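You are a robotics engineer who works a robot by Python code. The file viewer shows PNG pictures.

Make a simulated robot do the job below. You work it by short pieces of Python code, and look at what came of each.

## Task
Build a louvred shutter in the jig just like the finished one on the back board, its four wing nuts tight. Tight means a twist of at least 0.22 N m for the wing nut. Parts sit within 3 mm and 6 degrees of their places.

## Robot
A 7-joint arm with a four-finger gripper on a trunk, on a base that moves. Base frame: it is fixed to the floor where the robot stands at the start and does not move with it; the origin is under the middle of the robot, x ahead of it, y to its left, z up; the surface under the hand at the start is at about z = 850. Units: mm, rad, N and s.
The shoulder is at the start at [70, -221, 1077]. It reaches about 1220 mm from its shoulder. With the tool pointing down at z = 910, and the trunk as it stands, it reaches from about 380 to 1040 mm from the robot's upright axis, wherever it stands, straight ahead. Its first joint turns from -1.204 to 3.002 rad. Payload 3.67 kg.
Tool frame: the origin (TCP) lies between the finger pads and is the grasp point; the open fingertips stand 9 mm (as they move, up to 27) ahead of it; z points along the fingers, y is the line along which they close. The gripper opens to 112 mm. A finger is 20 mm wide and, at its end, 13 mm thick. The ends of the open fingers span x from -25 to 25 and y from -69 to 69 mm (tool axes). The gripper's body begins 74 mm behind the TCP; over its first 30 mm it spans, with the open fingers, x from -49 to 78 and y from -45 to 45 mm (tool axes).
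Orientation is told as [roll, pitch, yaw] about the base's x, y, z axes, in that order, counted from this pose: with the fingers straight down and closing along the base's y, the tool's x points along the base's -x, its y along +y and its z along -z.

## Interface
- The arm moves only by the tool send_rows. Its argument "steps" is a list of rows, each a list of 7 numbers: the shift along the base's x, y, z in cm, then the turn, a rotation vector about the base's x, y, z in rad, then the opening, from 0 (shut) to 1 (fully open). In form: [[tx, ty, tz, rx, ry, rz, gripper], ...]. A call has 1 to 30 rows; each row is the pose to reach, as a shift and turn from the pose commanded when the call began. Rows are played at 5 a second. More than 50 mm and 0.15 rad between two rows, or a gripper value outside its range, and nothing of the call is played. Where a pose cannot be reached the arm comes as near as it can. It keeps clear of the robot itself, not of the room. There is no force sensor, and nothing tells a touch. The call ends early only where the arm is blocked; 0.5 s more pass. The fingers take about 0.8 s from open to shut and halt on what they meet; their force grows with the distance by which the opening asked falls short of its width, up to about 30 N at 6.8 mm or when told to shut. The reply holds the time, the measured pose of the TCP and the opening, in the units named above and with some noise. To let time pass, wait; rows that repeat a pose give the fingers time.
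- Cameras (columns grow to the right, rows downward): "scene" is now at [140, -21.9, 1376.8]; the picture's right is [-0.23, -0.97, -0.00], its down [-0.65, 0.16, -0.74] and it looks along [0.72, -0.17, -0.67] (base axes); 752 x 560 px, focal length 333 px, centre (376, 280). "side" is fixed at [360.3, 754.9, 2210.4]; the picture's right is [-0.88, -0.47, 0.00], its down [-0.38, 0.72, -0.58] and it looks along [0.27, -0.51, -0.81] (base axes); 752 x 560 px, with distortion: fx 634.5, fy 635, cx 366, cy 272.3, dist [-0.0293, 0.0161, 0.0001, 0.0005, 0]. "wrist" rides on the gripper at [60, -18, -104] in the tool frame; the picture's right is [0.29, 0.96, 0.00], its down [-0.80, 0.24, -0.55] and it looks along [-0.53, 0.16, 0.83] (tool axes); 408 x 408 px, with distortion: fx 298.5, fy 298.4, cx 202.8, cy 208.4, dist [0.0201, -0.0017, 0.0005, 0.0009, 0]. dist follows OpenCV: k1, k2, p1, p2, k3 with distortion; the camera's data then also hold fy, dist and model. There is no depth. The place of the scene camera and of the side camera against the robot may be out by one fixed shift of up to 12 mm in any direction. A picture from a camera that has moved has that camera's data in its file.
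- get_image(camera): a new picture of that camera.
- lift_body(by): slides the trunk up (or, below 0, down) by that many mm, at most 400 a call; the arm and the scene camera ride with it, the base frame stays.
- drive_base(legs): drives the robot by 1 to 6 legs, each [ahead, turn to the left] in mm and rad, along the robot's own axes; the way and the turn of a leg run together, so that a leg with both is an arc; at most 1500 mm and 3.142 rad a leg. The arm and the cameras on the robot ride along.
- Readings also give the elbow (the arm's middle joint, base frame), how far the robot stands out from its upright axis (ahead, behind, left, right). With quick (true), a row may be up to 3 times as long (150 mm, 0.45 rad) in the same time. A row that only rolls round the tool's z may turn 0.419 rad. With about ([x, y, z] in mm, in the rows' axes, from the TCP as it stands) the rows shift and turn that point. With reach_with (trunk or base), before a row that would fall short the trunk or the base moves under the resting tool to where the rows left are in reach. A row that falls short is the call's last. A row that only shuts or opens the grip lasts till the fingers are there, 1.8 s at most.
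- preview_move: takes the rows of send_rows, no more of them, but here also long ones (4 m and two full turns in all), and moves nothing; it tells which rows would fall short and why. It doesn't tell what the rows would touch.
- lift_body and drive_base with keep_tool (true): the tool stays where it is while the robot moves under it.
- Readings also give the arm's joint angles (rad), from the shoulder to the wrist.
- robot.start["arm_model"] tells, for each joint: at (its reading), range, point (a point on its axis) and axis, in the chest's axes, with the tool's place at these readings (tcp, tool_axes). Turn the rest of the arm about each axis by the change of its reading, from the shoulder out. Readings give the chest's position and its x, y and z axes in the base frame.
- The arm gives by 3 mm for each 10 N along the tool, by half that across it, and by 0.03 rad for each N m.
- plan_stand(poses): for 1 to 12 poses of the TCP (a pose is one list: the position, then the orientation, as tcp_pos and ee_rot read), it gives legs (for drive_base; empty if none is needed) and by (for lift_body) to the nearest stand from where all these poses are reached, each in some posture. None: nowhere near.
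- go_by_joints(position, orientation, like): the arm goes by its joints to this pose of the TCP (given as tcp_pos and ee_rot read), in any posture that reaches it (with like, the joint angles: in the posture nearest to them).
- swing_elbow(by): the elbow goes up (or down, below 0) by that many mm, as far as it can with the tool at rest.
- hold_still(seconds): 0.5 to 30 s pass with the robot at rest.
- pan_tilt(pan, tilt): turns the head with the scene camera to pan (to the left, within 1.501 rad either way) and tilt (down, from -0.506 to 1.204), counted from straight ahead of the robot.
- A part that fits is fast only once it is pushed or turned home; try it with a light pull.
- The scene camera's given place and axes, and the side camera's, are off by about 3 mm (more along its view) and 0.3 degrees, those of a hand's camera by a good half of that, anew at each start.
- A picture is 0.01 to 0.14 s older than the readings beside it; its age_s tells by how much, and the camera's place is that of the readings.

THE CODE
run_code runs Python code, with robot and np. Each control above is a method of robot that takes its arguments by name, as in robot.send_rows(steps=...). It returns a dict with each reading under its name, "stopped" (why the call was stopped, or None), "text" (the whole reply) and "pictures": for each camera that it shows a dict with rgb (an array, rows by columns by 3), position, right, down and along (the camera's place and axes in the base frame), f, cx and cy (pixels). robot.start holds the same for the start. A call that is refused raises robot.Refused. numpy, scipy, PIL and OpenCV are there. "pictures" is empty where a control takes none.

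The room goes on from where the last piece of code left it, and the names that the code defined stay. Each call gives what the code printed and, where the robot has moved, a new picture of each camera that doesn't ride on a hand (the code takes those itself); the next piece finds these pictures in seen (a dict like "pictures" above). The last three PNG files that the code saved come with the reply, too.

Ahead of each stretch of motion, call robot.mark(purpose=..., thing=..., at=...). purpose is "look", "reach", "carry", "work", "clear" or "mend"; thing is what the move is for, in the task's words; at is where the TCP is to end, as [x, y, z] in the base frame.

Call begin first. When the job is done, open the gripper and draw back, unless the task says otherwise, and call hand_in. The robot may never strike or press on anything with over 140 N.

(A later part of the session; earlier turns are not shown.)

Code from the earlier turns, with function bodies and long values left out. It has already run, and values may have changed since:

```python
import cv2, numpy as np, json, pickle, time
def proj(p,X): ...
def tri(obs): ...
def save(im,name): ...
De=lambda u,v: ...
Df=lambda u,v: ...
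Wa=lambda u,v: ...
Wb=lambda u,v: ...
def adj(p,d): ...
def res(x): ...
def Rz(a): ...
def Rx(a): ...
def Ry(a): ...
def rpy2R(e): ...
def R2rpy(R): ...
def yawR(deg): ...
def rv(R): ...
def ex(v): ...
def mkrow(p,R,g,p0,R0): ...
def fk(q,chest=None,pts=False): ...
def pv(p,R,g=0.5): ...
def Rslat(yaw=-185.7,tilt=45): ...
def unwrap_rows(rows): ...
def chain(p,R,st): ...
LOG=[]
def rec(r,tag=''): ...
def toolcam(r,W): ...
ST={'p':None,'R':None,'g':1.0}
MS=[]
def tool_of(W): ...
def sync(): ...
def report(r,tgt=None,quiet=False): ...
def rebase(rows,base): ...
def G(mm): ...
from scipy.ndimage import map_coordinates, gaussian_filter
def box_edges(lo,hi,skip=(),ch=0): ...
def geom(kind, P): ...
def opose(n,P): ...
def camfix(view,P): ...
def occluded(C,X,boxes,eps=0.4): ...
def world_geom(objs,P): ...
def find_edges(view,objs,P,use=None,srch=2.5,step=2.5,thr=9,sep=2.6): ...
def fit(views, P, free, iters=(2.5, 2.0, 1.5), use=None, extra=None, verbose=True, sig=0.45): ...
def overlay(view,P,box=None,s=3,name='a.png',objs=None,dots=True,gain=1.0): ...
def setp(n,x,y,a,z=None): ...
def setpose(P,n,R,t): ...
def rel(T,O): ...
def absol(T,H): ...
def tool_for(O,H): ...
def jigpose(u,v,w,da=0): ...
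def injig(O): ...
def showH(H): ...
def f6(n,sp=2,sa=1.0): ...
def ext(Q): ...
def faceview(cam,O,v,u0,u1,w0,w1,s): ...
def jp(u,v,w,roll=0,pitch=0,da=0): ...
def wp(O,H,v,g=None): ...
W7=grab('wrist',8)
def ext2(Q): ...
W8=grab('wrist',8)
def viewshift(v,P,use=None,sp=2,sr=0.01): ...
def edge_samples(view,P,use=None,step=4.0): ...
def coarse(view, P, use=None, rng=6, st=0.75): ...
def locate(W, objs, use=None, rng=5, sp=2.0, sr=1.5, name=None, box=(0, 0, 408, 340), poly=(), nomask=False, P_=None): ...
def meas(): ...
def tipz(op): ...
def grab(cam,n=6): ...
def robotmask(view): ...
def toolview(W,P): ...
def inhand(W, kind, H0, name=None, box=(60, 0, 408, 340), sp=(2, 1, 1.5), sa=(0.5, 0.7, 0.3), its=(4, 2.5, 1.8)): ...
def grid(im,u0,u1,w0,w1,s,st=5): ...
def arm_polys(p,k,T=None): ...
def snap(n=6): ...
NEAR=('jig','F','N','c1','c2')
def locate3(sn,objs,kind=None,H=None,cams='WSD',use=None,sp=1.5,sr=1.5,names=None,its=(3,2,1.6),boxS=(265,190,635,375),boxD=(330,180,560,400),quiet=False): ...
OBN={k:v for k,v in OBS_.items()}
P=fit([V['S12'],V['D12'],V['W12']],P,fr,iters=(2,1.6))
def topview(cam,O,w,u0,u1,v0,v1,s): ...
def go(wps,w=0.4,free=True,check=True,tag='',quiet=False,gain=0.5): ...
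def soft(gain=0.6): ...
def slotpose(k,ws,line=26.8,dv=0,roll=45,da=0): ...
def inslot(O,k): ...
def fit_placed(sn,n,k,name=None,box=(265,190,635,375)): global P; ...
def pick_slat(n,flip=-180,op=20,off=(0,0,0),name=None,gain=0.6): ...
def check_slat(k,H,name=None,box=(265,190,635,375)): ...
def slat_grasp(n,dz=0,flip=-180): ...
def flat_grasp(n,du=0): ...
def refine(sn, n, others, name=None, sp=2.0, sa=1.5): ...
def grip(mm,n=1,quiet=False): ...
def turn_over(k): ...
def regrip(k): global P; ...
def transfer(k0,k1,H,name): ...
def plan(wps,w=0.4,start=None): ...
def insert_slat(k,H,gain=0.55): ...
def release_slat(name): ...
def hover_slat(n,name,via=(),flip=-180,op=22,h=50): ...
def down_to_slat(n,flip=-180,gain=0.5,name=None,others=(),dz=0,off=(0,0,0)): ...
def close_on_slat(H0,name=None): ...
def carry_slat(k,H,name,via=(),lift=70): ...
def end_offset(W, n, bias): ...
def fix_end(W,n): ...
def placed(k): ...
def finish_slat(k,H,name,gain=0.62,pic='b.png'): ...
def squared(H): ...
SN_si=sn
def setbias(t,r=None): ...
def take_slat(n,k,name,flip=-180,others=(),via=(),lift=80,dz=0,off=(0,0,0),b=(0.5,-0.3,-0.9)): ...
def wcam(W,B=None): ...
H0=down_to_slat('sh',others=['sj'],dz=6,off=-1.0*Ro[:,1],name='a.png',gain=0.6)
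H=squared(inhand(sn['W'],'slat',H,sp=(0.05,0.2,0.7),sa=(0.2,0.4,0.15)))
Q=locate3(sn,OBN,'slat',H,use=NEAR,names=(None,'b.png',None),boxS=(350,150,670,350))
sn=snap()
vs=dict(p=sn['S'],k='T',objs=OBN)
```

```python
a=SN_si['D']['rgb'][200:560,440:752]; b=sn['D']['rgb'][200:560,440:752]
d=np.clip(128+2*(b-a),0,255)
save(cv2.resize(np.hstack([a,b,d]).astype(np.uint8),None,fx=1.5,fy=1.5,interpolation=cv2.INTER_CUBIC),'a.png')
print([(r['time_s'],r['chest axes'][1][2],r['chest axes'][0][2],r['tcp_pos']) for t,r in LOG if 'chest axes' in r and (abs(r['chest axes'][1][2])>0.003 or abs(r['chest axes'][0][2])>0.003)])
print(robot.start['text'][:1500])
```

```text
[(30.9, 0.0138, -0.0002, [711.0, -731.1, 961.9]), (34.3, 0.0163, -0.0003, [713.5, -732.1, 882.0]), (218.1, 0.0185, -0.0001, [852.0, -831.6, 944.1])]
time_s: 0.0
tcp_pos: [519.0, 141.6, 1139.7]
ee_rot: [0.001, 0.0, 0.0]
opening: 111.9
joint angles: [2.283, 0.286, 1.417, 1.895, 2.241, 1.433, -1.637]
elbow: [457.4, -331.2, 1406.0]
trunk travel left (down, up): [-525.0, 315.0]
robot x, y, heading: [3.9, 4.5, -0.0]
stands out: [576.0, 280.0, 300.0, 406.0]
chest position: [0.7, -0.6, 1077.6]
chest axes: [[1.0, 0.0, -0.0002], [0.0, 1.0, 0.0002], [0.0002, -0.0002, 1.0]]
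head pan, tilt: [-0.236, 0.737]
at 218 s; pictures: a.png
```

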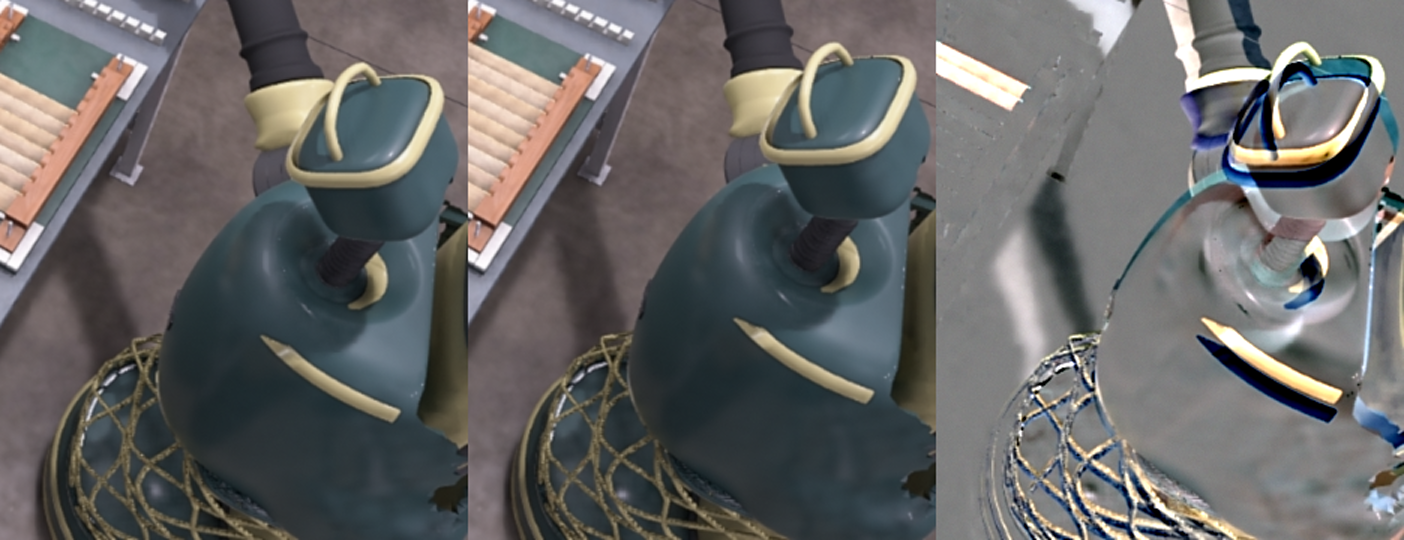

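```python
H=take_slat('sj',0,'slat 10',others=['rr'],dz=2,lift=85,b=(-0.1,0.0,-1.0))
print(LOG[-1][1]['chest axes'])
```

```text
t=219.6 tcp [ 850.11 -827.87  896.4 ] rpy [  0.19  -0.14 174.17] open 21.9 | err [-0.94  0.23 -1.61] mm [-3.   2.8 -1.3] mrad q [ 2.28  1.14  0.73  0.89  1.87  1.6  -0.17] 
   vs sum of rows [-1.34 -1.3  -0.94] [ 0.7  2.7 -4.8] trunk -420.0
located: bias [-2.59  2.1  -1.09] mrad [1.  0.2 1.4] n 281 med 0.23
in hand: t [ 1.08 -0.92 48.92] rot [-179.88    0.18   -0.04]
t=220.2 tcp [ 849.8  -828.14  898.55] rpy [  0.1   -0.11 174.26] open 5.9 q [ 2.28  1.14  0.73  0.89  1.87  1.6  -0.16] 
n 159 in hand: t [ 1.08 -0.21 49.27] rot [179.88   0.13  -0.05]
t=225.7 tcp [ 601.29 -374.59  938.97] rpy [-45.05   0.   174.18] open 5.9 | err [ 0.6  -3.32  0.46] mm [ 0.8 -0.9 -1.8] mrad q [2.64 1.76 0.9  2.13 2.23 1.46 0.74] 
   vs sum of rows [-0.37 -3.92  0.36] [ 3.7  1.2 -3.1] trunk -420.0
n 124 in hand: t [ 1.08 -0.25 49.96] rot [179.68  -0.11  -0.07]
located: bias [-1.62  1.81 -1.68] mrad [ 1.9  0.8 -0.7] n [207, 1113, 550] sd [0.32 0.22 0.15 0.58 0.97 0.85]
ws 42.4 line 25.8 (far 25.5 near 26.0) v 0.5 roll 45.2 pitch 0.11 yaw -0.04
[[0.9949, 0.1013, -0.0001], [-0.1013, 0.9949, 0.0008], [0.0002, -0.0008, 1.0]]
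at 226 s; pictures: scene, side, a.png, b.png
```

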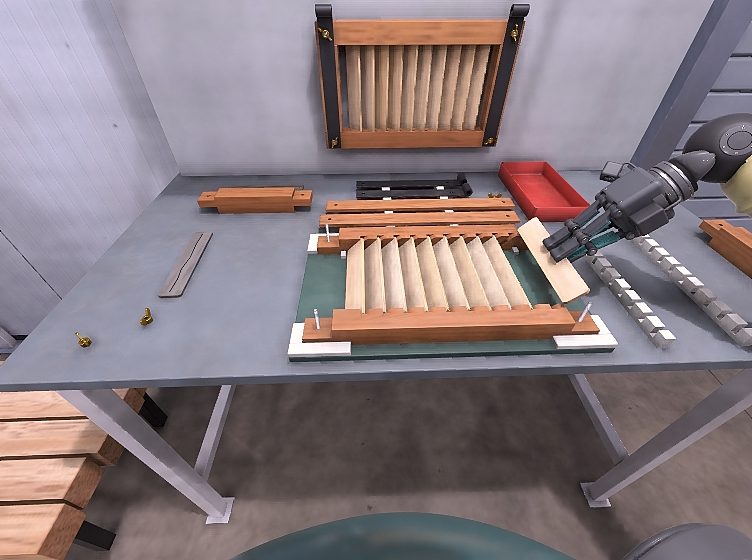

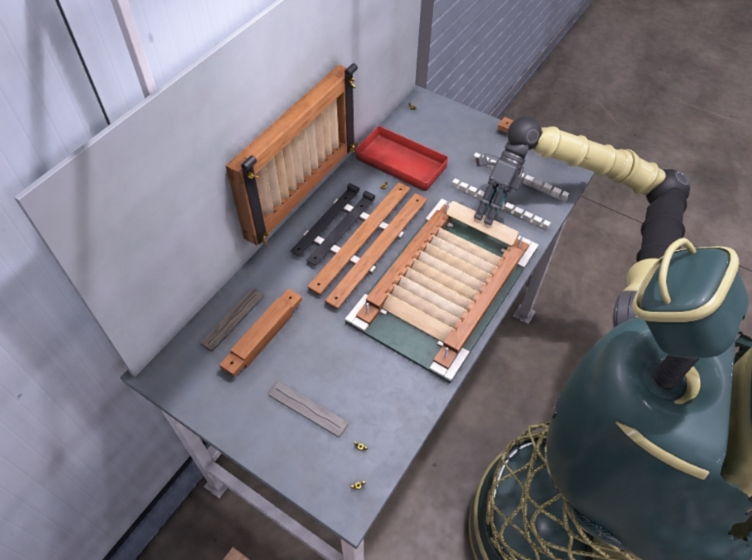

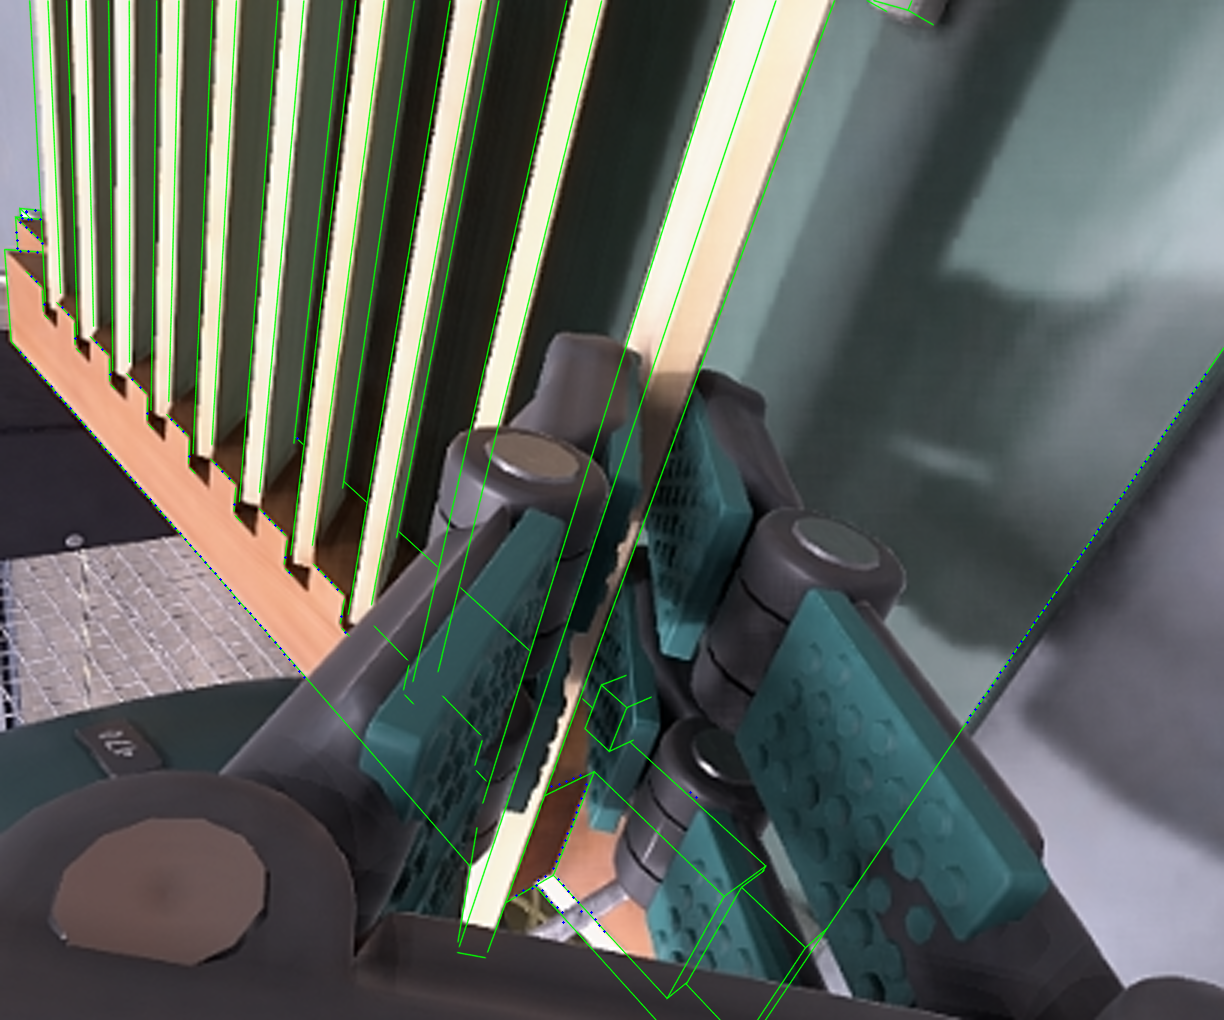

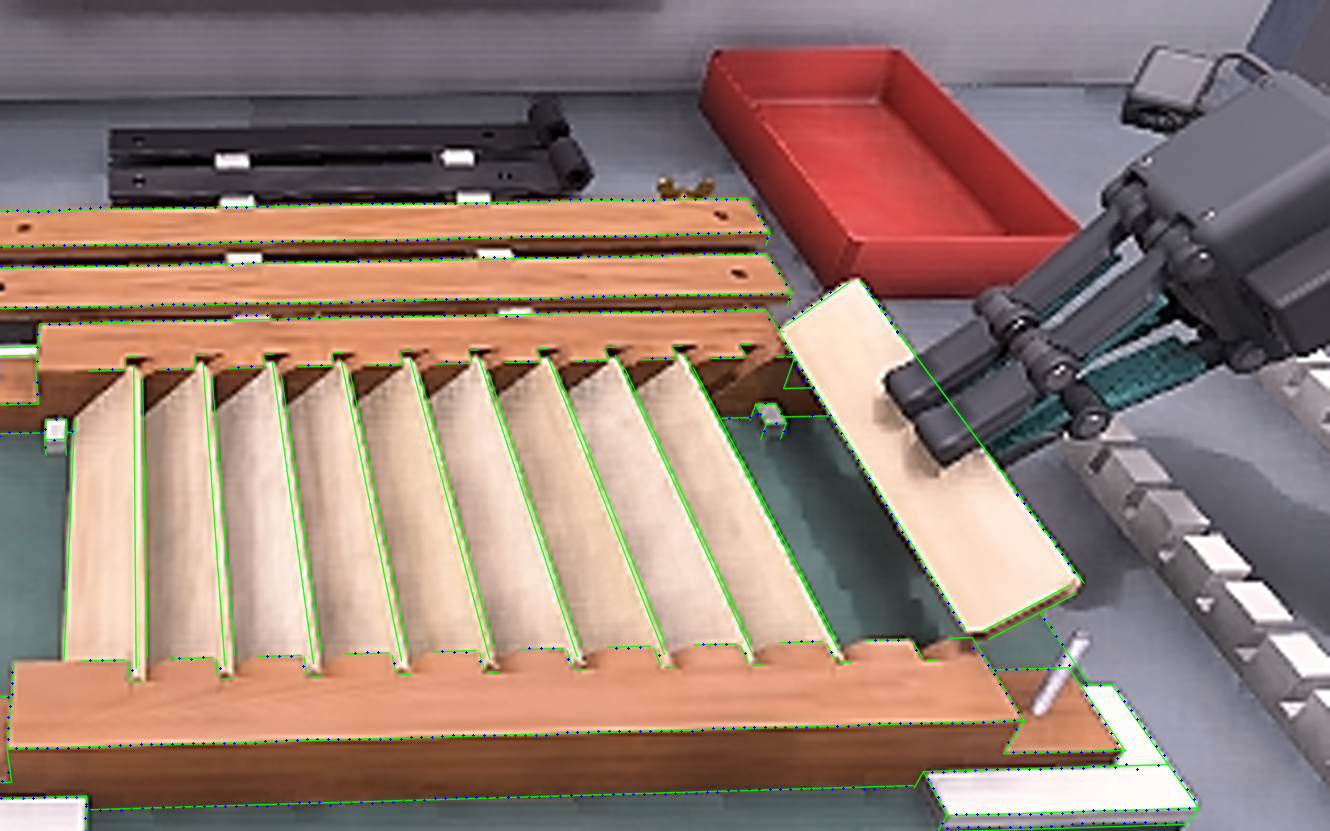

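```python
finish_slat(0,H,'slat 10',gain=0.65)
setbias((-1.8,3.5,-1.2))
def part_grasp(n,w,flip=-180,du=0):
    R,t=opose(n,P); return t+R@np.array([du,0,w],float), yawR(P[n+'.a']+flip)
pg,Rg=part_grasp('rr',42.7+26-19)
robot.mark(purpose='reach',thing='right rail',at=pg.tolist())
go([(ST['p']+[0,-8,40],None,None,150),(pg+[0,20,75],Rg,G(62),190),(pg+[0,0,45],Rg,None,90),('wait',0.1)])
sn=snap(); refine(sn,'rr',[],'a.png',sp=1.5,sa=0.7); print(LOG[-1][1]['chest axes'])
```

```text
t=227.6 tcp [ 603.   -333.7   901.93] rpy [-45.01  -0.14 174.16] open 5.9 | err [-1.29  1.44 -0.87] mm [ 0.5  3.4 -2. ] mrad q [2.6  1.74 0.83 2.18 2.2  1.34 0.74] 
   vs sum of rows [-1.34 -1.95 -0.44] [ 3.2  4.7 -4.3] trunk -420.0
located: bias [ 0.48  0.79 -0.41] mrad [ 0.4 -0.7 -0.4] n [87, 1078, 533] sd [0.22 0.32 0.18 0.92 1.14 1.26]
ws 7.2 line 28.8 (far 28.6 near 29.0) v -0.9 roll 44.9 pitch 0.11 yaw -0.00
n 126 in hand: t [ 1.08 -0.02 51.04] rot [179.99   0.06  -0.13]
t=234.5 tcp [ 583.37 -778.85  946.8 ] rpy [  0.05  -0.08 174.37] open 62.1 | err [1.58 1.87 2.69] mm [-0.7  1.5  1.7] mrad q [1.87 1.75 1.71 1.68 1.54 2.01 0.11] 
   vs sum of rows [-0.57 -0.51  1.86] [ 3.7  0.7 -2.1] trunk -420.0
rr moved by [np.float64(-0.79), np.float64(0.59), np.float64(0.04)] bias [0.93 3.53 0.29] [-0.1 -0.7 -0.1]
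[[0.9949, 0.1013, -0.0002], [-0.1012, 0.9947, 0.02], [0.0022, -0.0199, 0.9998]]
at 235 s; pictures: scene, side, b.png, a.png
```

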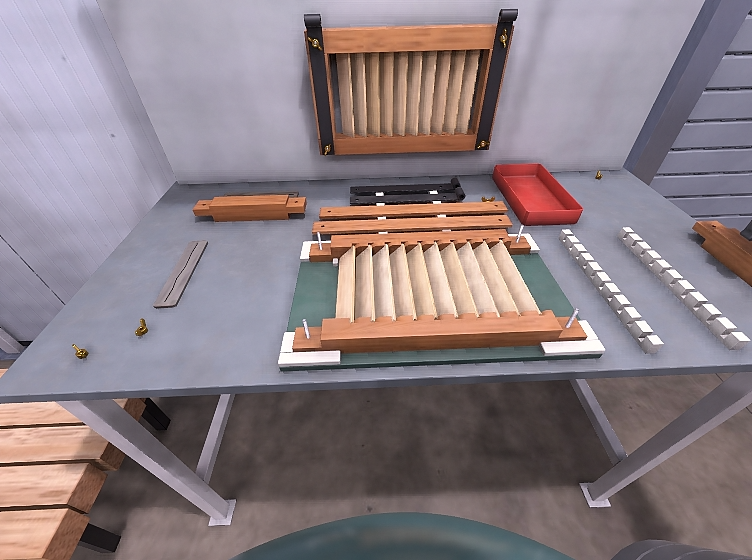

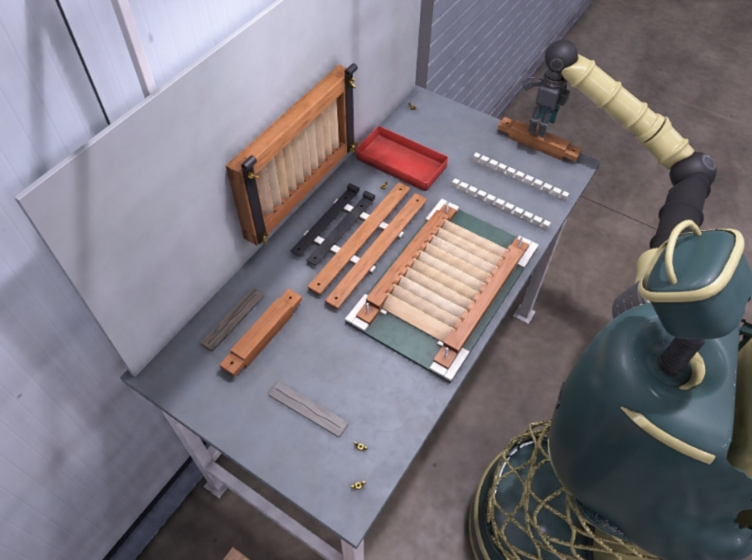

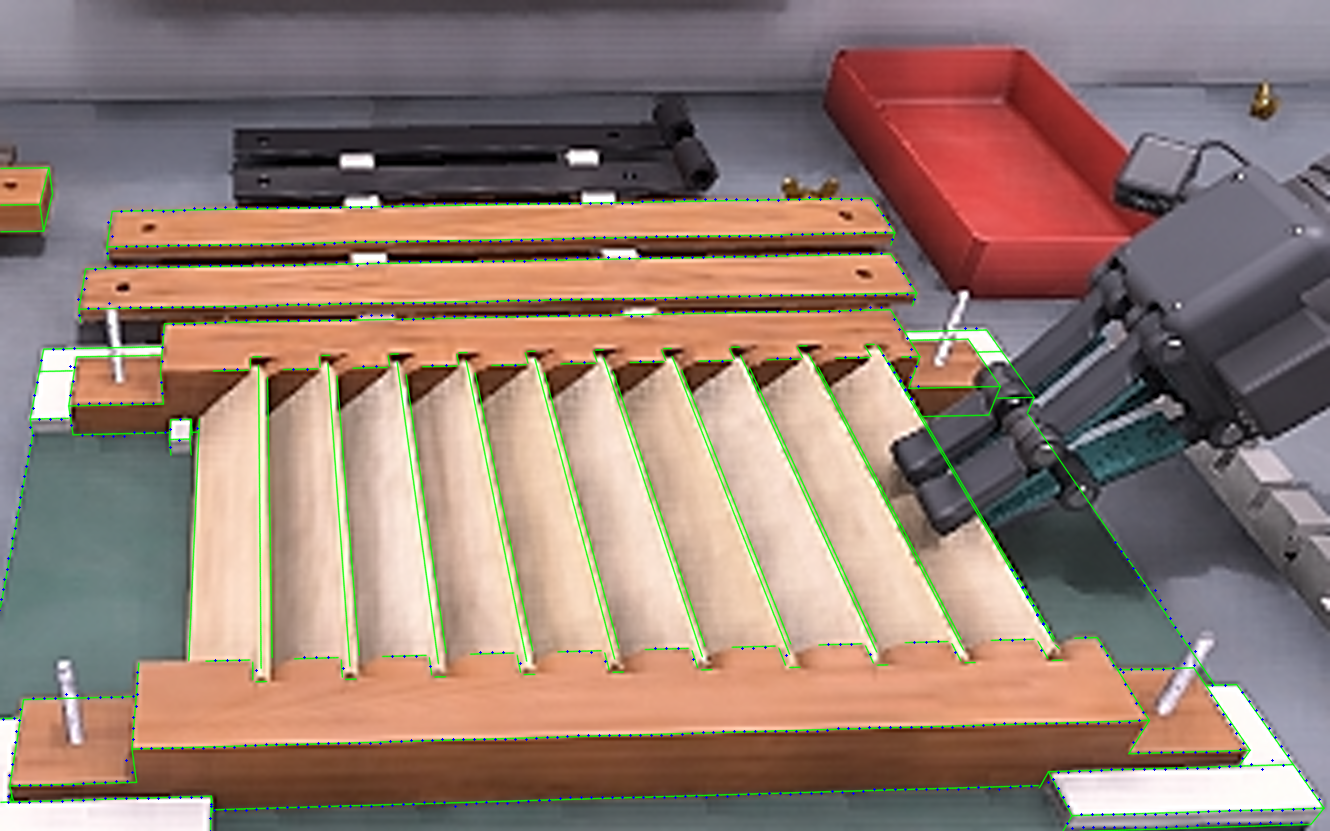

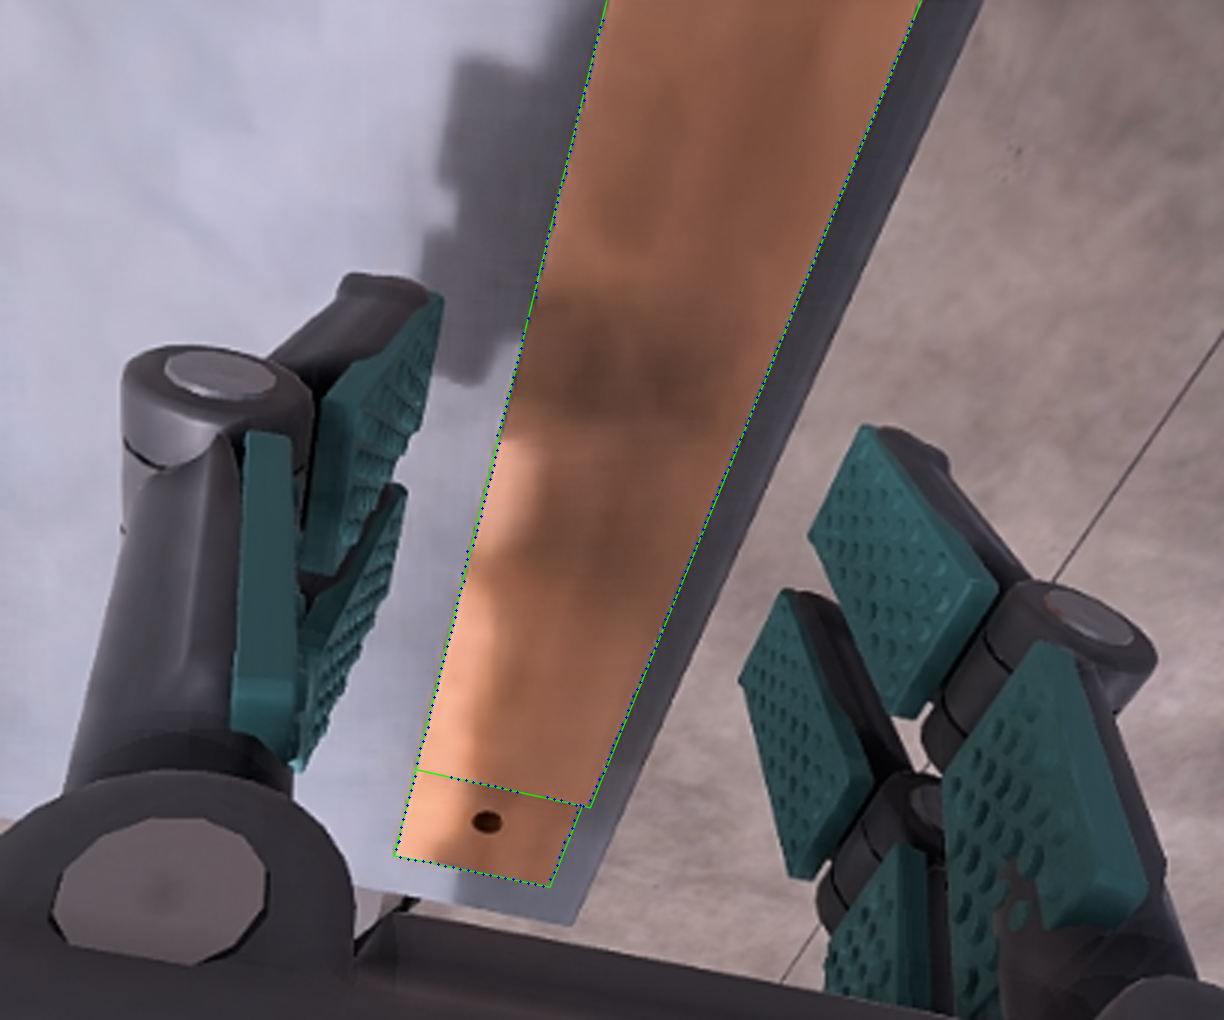

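```python
src='''
def standcams(sn,use=('jig','F','N'),free={},ob=None):
    # the two standing cameras, trued against the jig
    Q=dict(P); ob=ob or OBN; fr=dict(free)
    vs=dict(p=sn['S'],k='T',objs=ob,id='ts',poly=sn['pS'],use=list(use)); vd=dict(p=sn['D'],k='D',objs=ob,id='td',poly=sn['pD'],use=list(use))
    for i in range(6):
        for k in('ts','td'): Q[k+'_%d'%i]=0; fr[k+'_%d'%i]=(0,0.5)
    Q=fit([vs,vd],Q,fr,iters=(2,1.6),verbose=False); return camfix(vs,Q),camfix(vd,Q),Q
def zoom(cam,X,r=12,s=14,marks=(),lines=(),gain=1.0):
    c=np.ravel(proj(cam,np.array([X],float))); im=cam['rgb'].astype(np.float32); n=2*r*s
    M=np.array([[1/s,0,c[0]-r+.5/s],[0,1/s,c[1]-r+.5/s]])
    o=np.ascontiguousarray(np.clip(gain*cv2.warpAffine(im,M,(n,n),flags=cv2.INTER_CUBIC|cv2.WARP_INVERSE_MAP),0,255).astype(np.uint8))
    f=lambda Y:(proj(cam,np.array(Y,float).reshape(-1,3))-c+r)*s-.5
    for L in lines: cv2.polylines(o,[np.round(f(L)*8).astype(np.int32)],False,(0,255,0),1,cv2.LINE_AA,3)
    for m in marks: cv2.circle(o,tuple(int(a) for a in np.round(f(m)[0])),2,(0,0,255),-1)
    return o
def circ(C,r,R=np.eye(3)):
    a=np.linspace(0,2*np.pi,25); return np.array(C)+r*(np.outer(np.cos(a),R[:,0])+np.outer(np.sin(a),R[:,1]))
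def cyl(cam,A,B,r):
    A=np.array(A,float);B=np.array(B,float); n=np.cross(B-A,A-cam['position']); n*=r/np.linalg.norm(n)
    return [np.array([A+n,B+n]),np.array([A-n,B-n]),circ(A,r),circ(B,r)]
def stud(n,s,w=17):
    R,t=opose(n,P); return t+R@np.array([s*197.1,0,w],float)
'''
open('lib23.py','w').write(src); exec(src)
sn=snap(8); sn['S']=grab('scene',10); sn['D']=grab('side',10); SN_slats=sn
cS,cD,Q=standcams(sn,free={'F.x':(None,.5),'F.y':(None,.5),'N.x':(None,.5),'N.y':(None,.5),'F.a':(None,.1),'N.a':(None,.1)})
for n in'FN': print(n,injig(opose(n,P)),injig(opose(n,Q)))
rows=[]
for cam in(cS,cD):
    rows.append(np.hstack([zoom(cam,stud(n,s,35),r=16,s=10,lines=cyl(cam,stud(n,s),stud(n,s,52.8),3)) for n in'FN' for s in(1,-1)]))
save(np.vstack(rows),'b.png')
c=wcam(sn['W']); Ro,to=opose('rr',P)
save(zoom(c,to+Ro@[-110,0,P['rT1']],r=35,s=12,lines=[circ(to+Ro@[-110,0,P['rT1']],4.05)]),'a.png')
```

```text
F (array([   0.35, -110.17,   11.43]), array([ 0.  ,  0.  , -0.05])) (array([   0.52, -110.44,   11.43]), array([ 0.  ,  0.  , -0.05]))
N (array([ -0.38, 109.82,  11.22]), array([ 0.  ,  0.  , -0.01])) (array([  0.18, 109.81,  11.22]), array([ 0.  ,  0.  , -0.01]))
at 235 s; pictures: b.png, a.png
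```

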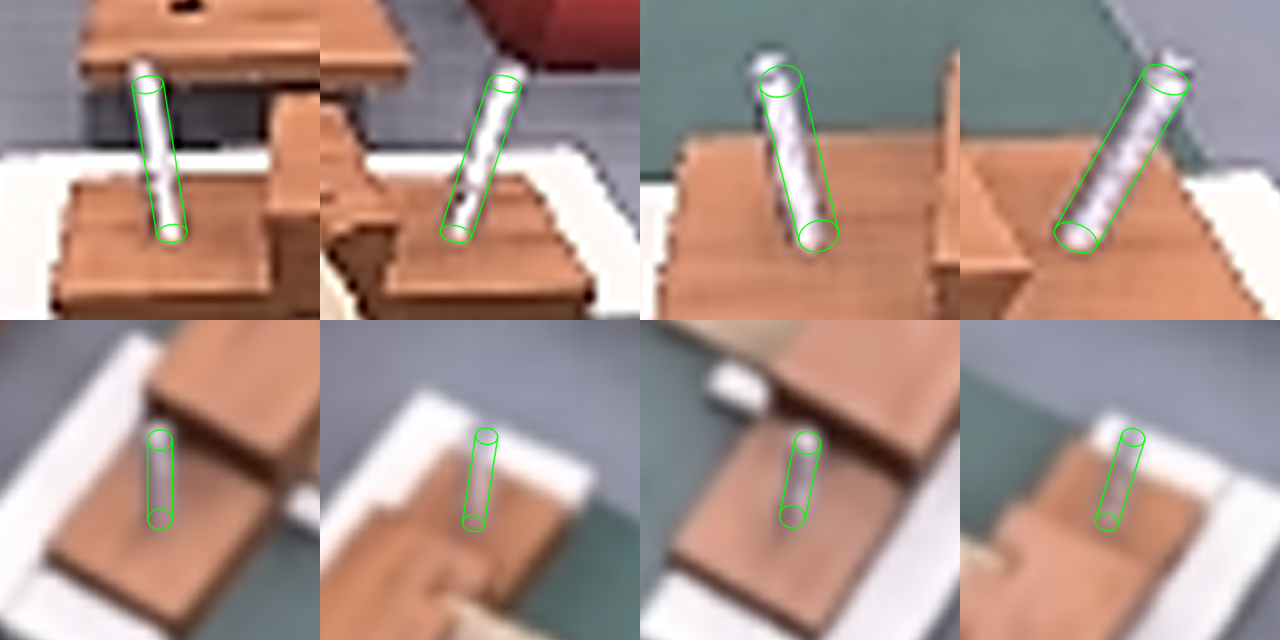

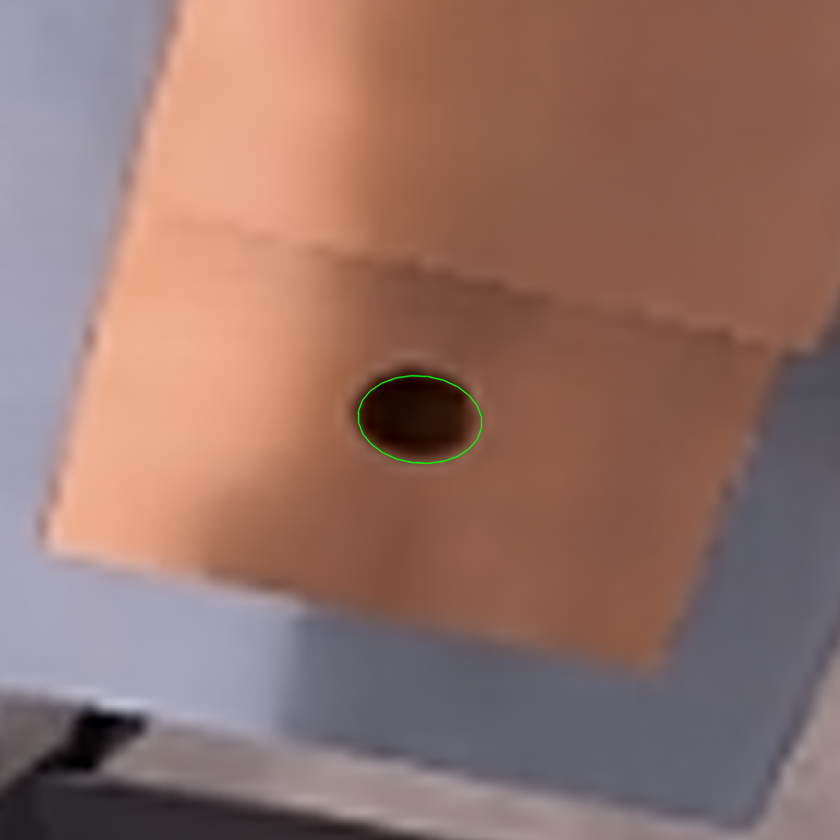

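```python
rows=[]
rows.append(np.hstack([zoom(cS,stud(n,s,50),r=10,s=16,gain=0.8) for n in'FN' for s in(1,-1)]))
rows.append(np.hstack([zoom(cS,stud(n,s,50),r=10,s=16,gain=0.8,lines=cyl(cS,stud(n,s),stud(n,s,53),3)+cyl(cS,stud(n,s,53),stud(n,s,57.5),1.8)) for n in'FN' for s in(1,-1)]))
save(np.vstack(rows),'b.png')
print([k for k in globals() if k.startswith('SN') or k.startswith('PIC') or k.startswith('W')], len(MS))
# wrist pictures from the past in which a stud is in view
cand=[]
for i,m in enumerate(MS):
    W=m[2]; c=camfix(dict(p=W,k='W'),P)
    for n in'FN':
        for s in(1,-1):
            X=stud(n,s,55); d=(X-c['position'])@c['along']; uv=np.ravel(proj(c,X[None]))
            if d>30 and 10<uv[0]<398 and 10<uv[1]<290: cand.append((round(d),i,n,s,np.round(uv)))
cand.sort(key=lambda a:a[0]); print(cand[:20])
```

```text
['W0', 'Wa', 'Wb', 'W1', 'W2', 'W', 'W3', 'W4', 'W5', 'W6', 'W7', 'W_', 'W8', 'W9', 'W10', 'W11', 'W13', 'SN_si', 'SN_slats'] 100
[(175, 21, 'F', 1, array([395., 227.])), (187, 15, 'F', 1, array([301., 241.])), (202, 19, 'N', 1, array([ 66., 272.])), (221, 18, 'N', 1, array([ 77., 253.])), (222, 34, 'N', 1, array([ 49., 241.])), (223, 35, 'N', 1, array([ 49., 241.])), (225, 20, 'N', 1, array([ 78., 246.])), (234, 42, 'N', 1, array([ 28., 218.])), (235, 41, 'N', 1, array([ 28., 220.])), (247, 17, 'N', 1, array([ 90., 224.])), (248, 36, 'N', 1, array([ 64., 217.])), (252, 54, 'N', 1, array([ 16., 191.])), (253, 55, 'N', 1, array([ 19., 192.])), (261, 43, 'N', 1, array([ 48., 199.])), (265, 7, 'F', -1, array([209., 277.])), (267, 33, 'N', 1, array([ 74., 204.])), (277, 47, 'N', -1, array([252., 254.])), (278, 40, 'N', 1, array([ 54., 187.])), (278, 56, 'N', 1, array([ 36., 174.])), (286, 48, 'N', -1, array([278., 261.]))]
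at 235 s; pictures: b.png
```

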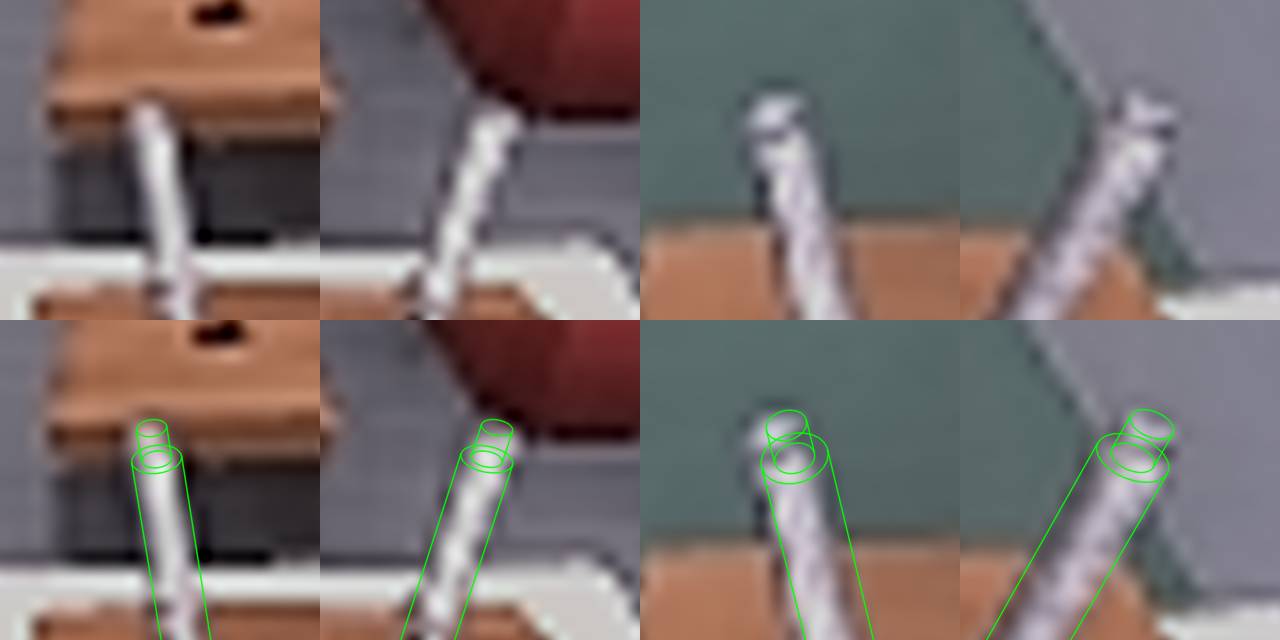

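```python
tiles=[]
for d,i,n,s,uv in cand[:16]:
    c=camfix(dict(p=MS[i][2],k='W'),P); o=zoom(c,stud(n,s,45),r=40,s=4,gain=0.85); cv2.putText(o,'%d %s%d'%(i,n,s),(5,20),0,0.6,(255,255,0),1); tiles.append(o)
save(np.vstack([np.hstack(tiles[k:k+4]) for k in(0,4,8,12)]),'b.png')
```

```text
Traceback (most recent call last):
  File "code97", line 3, in <module>
    c=camfix(dict(p=MS[i][2],k='W'),P); o=zoom(c,stud(n,s,45),r=40,s=4,gain=0.85); cv2.putText(o,'%d %s%d'%(i,n,s),(5,20),0,0.6,(255,255,0),1); tiles.append(o)
                                          ~~~~^^^^^^^^^^^^^^^^^^^^^^^^^^^^^^^^^^^
KeyError: 'rgb'
at 235 s; pictures: none, as the robot has not moved
```

```python
pics={}
for k,vv in list(globals().items()):
    if isinstance(vv,dict):
        if 'rgb' in vv and np.shape(vv['rgb'])[0]==408: pics[k]=vv
        elif 'W' in vv and isinstance(vv['W'],dict) and 'rgb' in vv['W']: pics[k]=vv['W']
print(list(pics))
ims=[]
for k,p_ in pics.items():
    o=np.ascontiguousarray(cv2.resize(np.clip(p_['rgb'],0,255).astype(np.uint8),(230,230),interpolation=cv2.INTER_AREA)); cv2.putText(o,k,(5,20),0,0.6,(255,255,0),1); ims.append(o)
while len(ims)%6: ims.append(np.zeros((230,230,3),np.uint8))
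save(np.vstack([np.hstack(ims[k:k+6]) for k in range(0,len(ims),6)]),'b.png')
```

```text
['W0', 'CAM', 'C', 'q', 'W1', 'W2', 'W3', 'W4', 'W5', 'W6', 'W7', 'W8', 'W9', 'W10', 'W11', 'sn', 'W13', 'c0', 'c1', 'SN_si', 'SN_slats']
at 235 s; pictures: b.png
```

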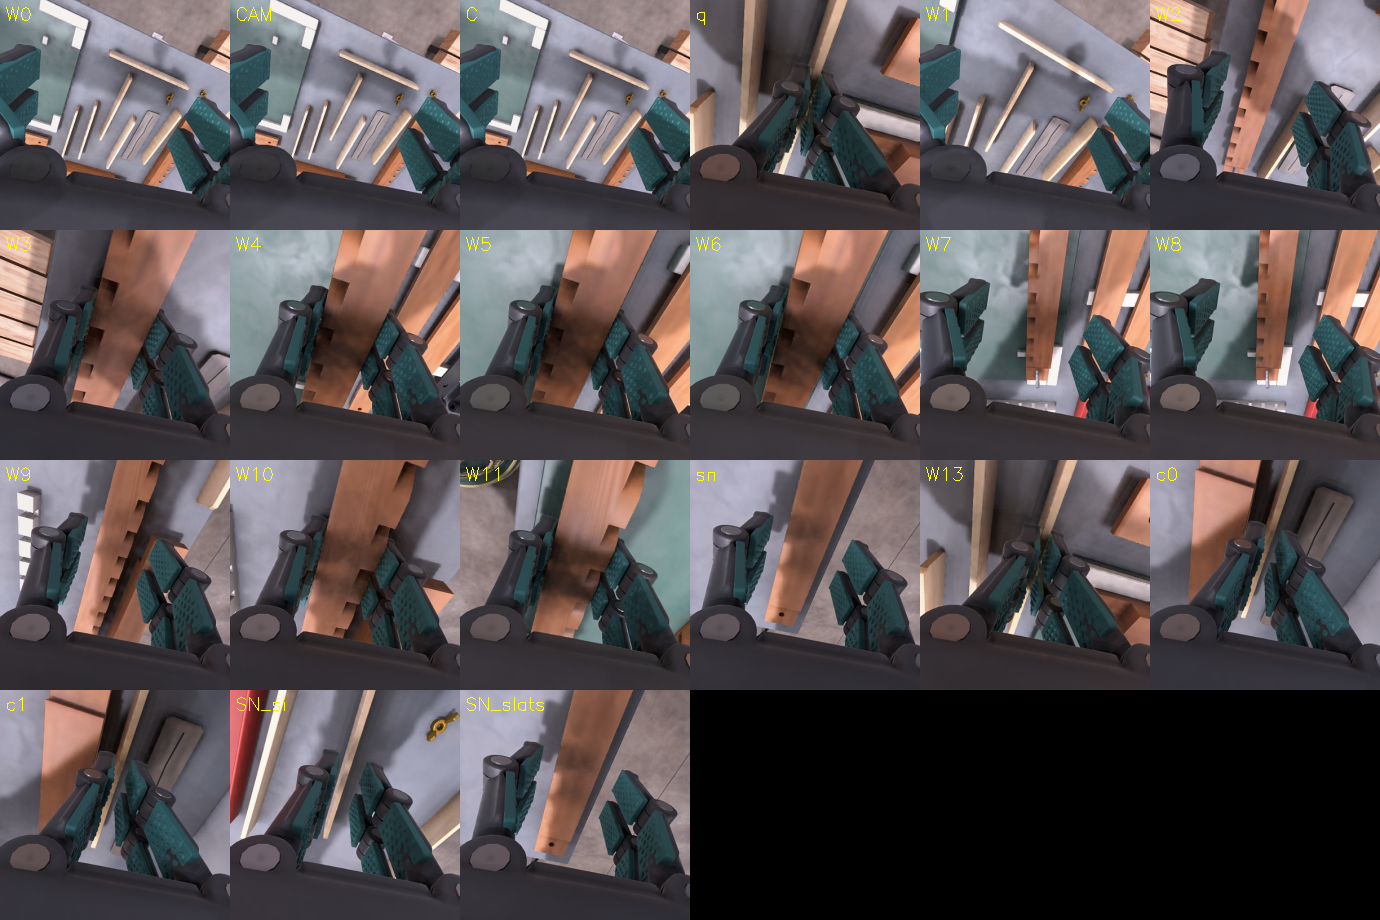

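```python
t=[]
for W_ in(W7,W8):
    c=camfix(dict(p=W_,k='W'),P); t.append(zoom(c,stud('F',-1,40),r=25,s=12,gain=0.9))
save(np.hstack(t),'a.png')
def studline(cam,n,s,w0,w1):
    # sideways offset of the stud's middle from the model, from the loss of wood colour
    A=stud(n,s,w0); nn=np.cross([0,0,1.],A-cam['position']); nn/=np.linalg.norm(nn); offs=np.arange(-7,7.01,.25); im=cam['rgb'].astype(float); out=[]
    for w in np.arange(w0,w1,1.):
        uv=proj(cam,stud(n,s,w)+np.outer(offs,nn)); pr=np.stack([map_coordinates(im[...,k],[uv[:,1],uv[:,0]],order=1) for k in range(3)],1)
        ch=pr[:,0]-pr[:,2]; bg=np.interp(offs,[-6.5,6.5],[ch[:4].mean(),ch[-4:].mean()]); a=np.clip(bg-ch,0,None)/np.maximum(bg,20)
        out.append((a*offs).sum()/a.sum())
    return np.round(opose('jig',P)[0].T@nn,2),round(float(np.median(out)),2),round(float(np.std(out)),2)
for n in'FN':
    for s in(1,-1): print(n,s,studline(cS,n,s,18,26 if n=='F' else 32),studline(cD,n,s,18,30))
print({k:round(float(v),2) for k,v in P.items() if '.' not in k and not k.startswith('_') and np.isscalar(v) and '_' not in k})
```

```text
F 1 (array([0.98, 0.18, 0.  ]), 0.53, 0.04) (array([ 0.56, -0.83,  0.  ]), 0.08, 0.04)
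F -1 (array([ 0.88, -0.48,  0.  ]), -0.11, 0.05) (array([ 0.39, -0.92,  0.  ]), 0.26, 0.02)
N 1 (array([0.96, 0.29, 0.  ]), 1.16, 0.03) (array([ 0.33, -0.94,  0.  ]), -0.07, 0.03)
N -1 (array([ 0.73, -0.68,  0.  ]), -0.02, 0.02) (array([ 0.22, -0.98,  0.  ]), 0.03, 0.04)
{'tz': 849.41, 'tx': 0.0, 'ty': 0.0, 'stL': 438.96, 'stW': 39.73, 'stH': 34.97, 'stB': 351.15, 'stHl': 16.92, 'slU': -9.2, 'slP': 31.94, 'slD': 10.65, 'rL': 258.4, 'rW': 43.39, 'rB': 177.72, 'rH': 42.66, 'rT0': 18.08, 'rT1': 34.67, 'sL': 197.07, 'sT': 5.76, 'sH': 39.5, 'cL': 438.02, 'cW': 39.54, 'cT': 8.0, 'hA': 130.0, 'hB': 160.0, 'hW': 32.0, 'hT': 3.0, 'jB': 10.71, 'jH': 20.13, 'jUo': 238.98, 'jVo': 149.69, 'jUi': 219.92, 'jVi': 130.41, 'jU1': 149.6, 'jV1': 91.92, 'bU0': 163.61, 'bU1': 173.02, 'bV0': 74.03, 'bV1': 89.07, 'S0': 1.75, 'T0': 1.68, 'D0': 0.82, 'W0': 0.85, 'S1': 2.57, 'T1': 3.02, 'D1': -2.36, 'W1': -0.63, 'S2': -12.29, 'T2': -12.07, 'D2': -6.79, 'W2': 0.13, 'S3': -1.09, 'T3': -1.18, 'D3': -1.11, 'W3': -1.3, 'S4': -0.48, 'T4': -0.84, 'D4': -2.79, 'W4': -1.55, 'S5': -2.67, 'T5': -2.73, 'D5': -1.88, 'W5': -1.96, 'sC': 2.16}
at 235 s; pictures: a.png
```

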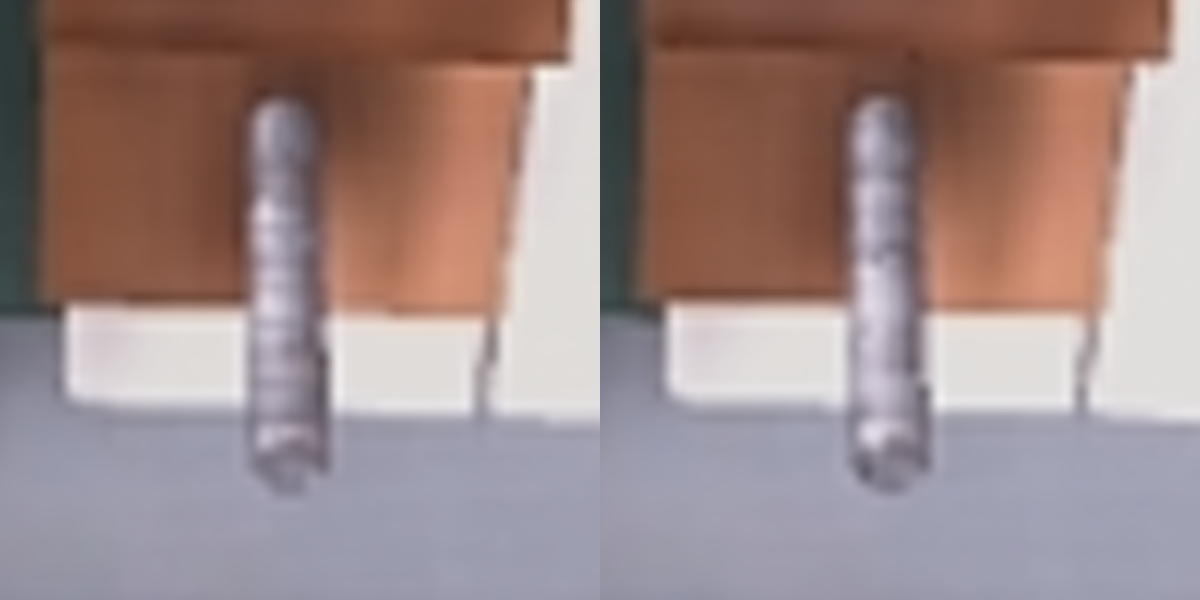

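```python
STUD={('F',1):(197.9,-110.1),('F',-1):(-197.1,-110.3),('N',1):(197.8,110.2),('N',-1):(-197.45,109.9)}; WT=67.6
setpose(P,'F',*jp(0.42,-110.25,11.43,da=-0.02)); setpose(P,'N',*jp(0.15,109.95,11.22,da=0.0))
def stud(n,s,w=17): return jp(*STUD[n,s],11.3+w)[1]
soft(0.7)
pg,Rg=part_grasp('rr',58.0,du=-18)
robot.mark(purpose='reach',thing='right rail',at=pg.tolist())
go([(pg+[0,0,18],Rg,None,60),(pg,Rg,None,45),('wait',0.1)],w=0.3)
W=grab('wrist',6); locate(W,OBN,use=['rr'],rng=0,name='a.png',sp=1.0); H0=rel(meas()[:2],opose('rr',P)); showH(H0)
```

```text
t=236.1 tcp [ 565.28 -778.55  907.41] rpy [ -0.07  -0.1  174.23] open 62.1 | err [ 2.19 -0.2   0.  ] mm [ 1.4  1.6 -1.5] mrad q [1.86 1.82 1.66 1.74 1.54 1.94 0.1 ] 
   vs sum of rows [ 0.32 -1.28  0.61] [ 5.3  2.1 -4.1] trunk -438.0
located: bias [0.8  3.64 1.25] mrad [0.1 0.8 0.9] n 257 med 0.29
in hand: t [16.13  0.18 58.91] rot [179.92   0.19  -0.03]
at 236 s; pictures: scene, side, a.png
```

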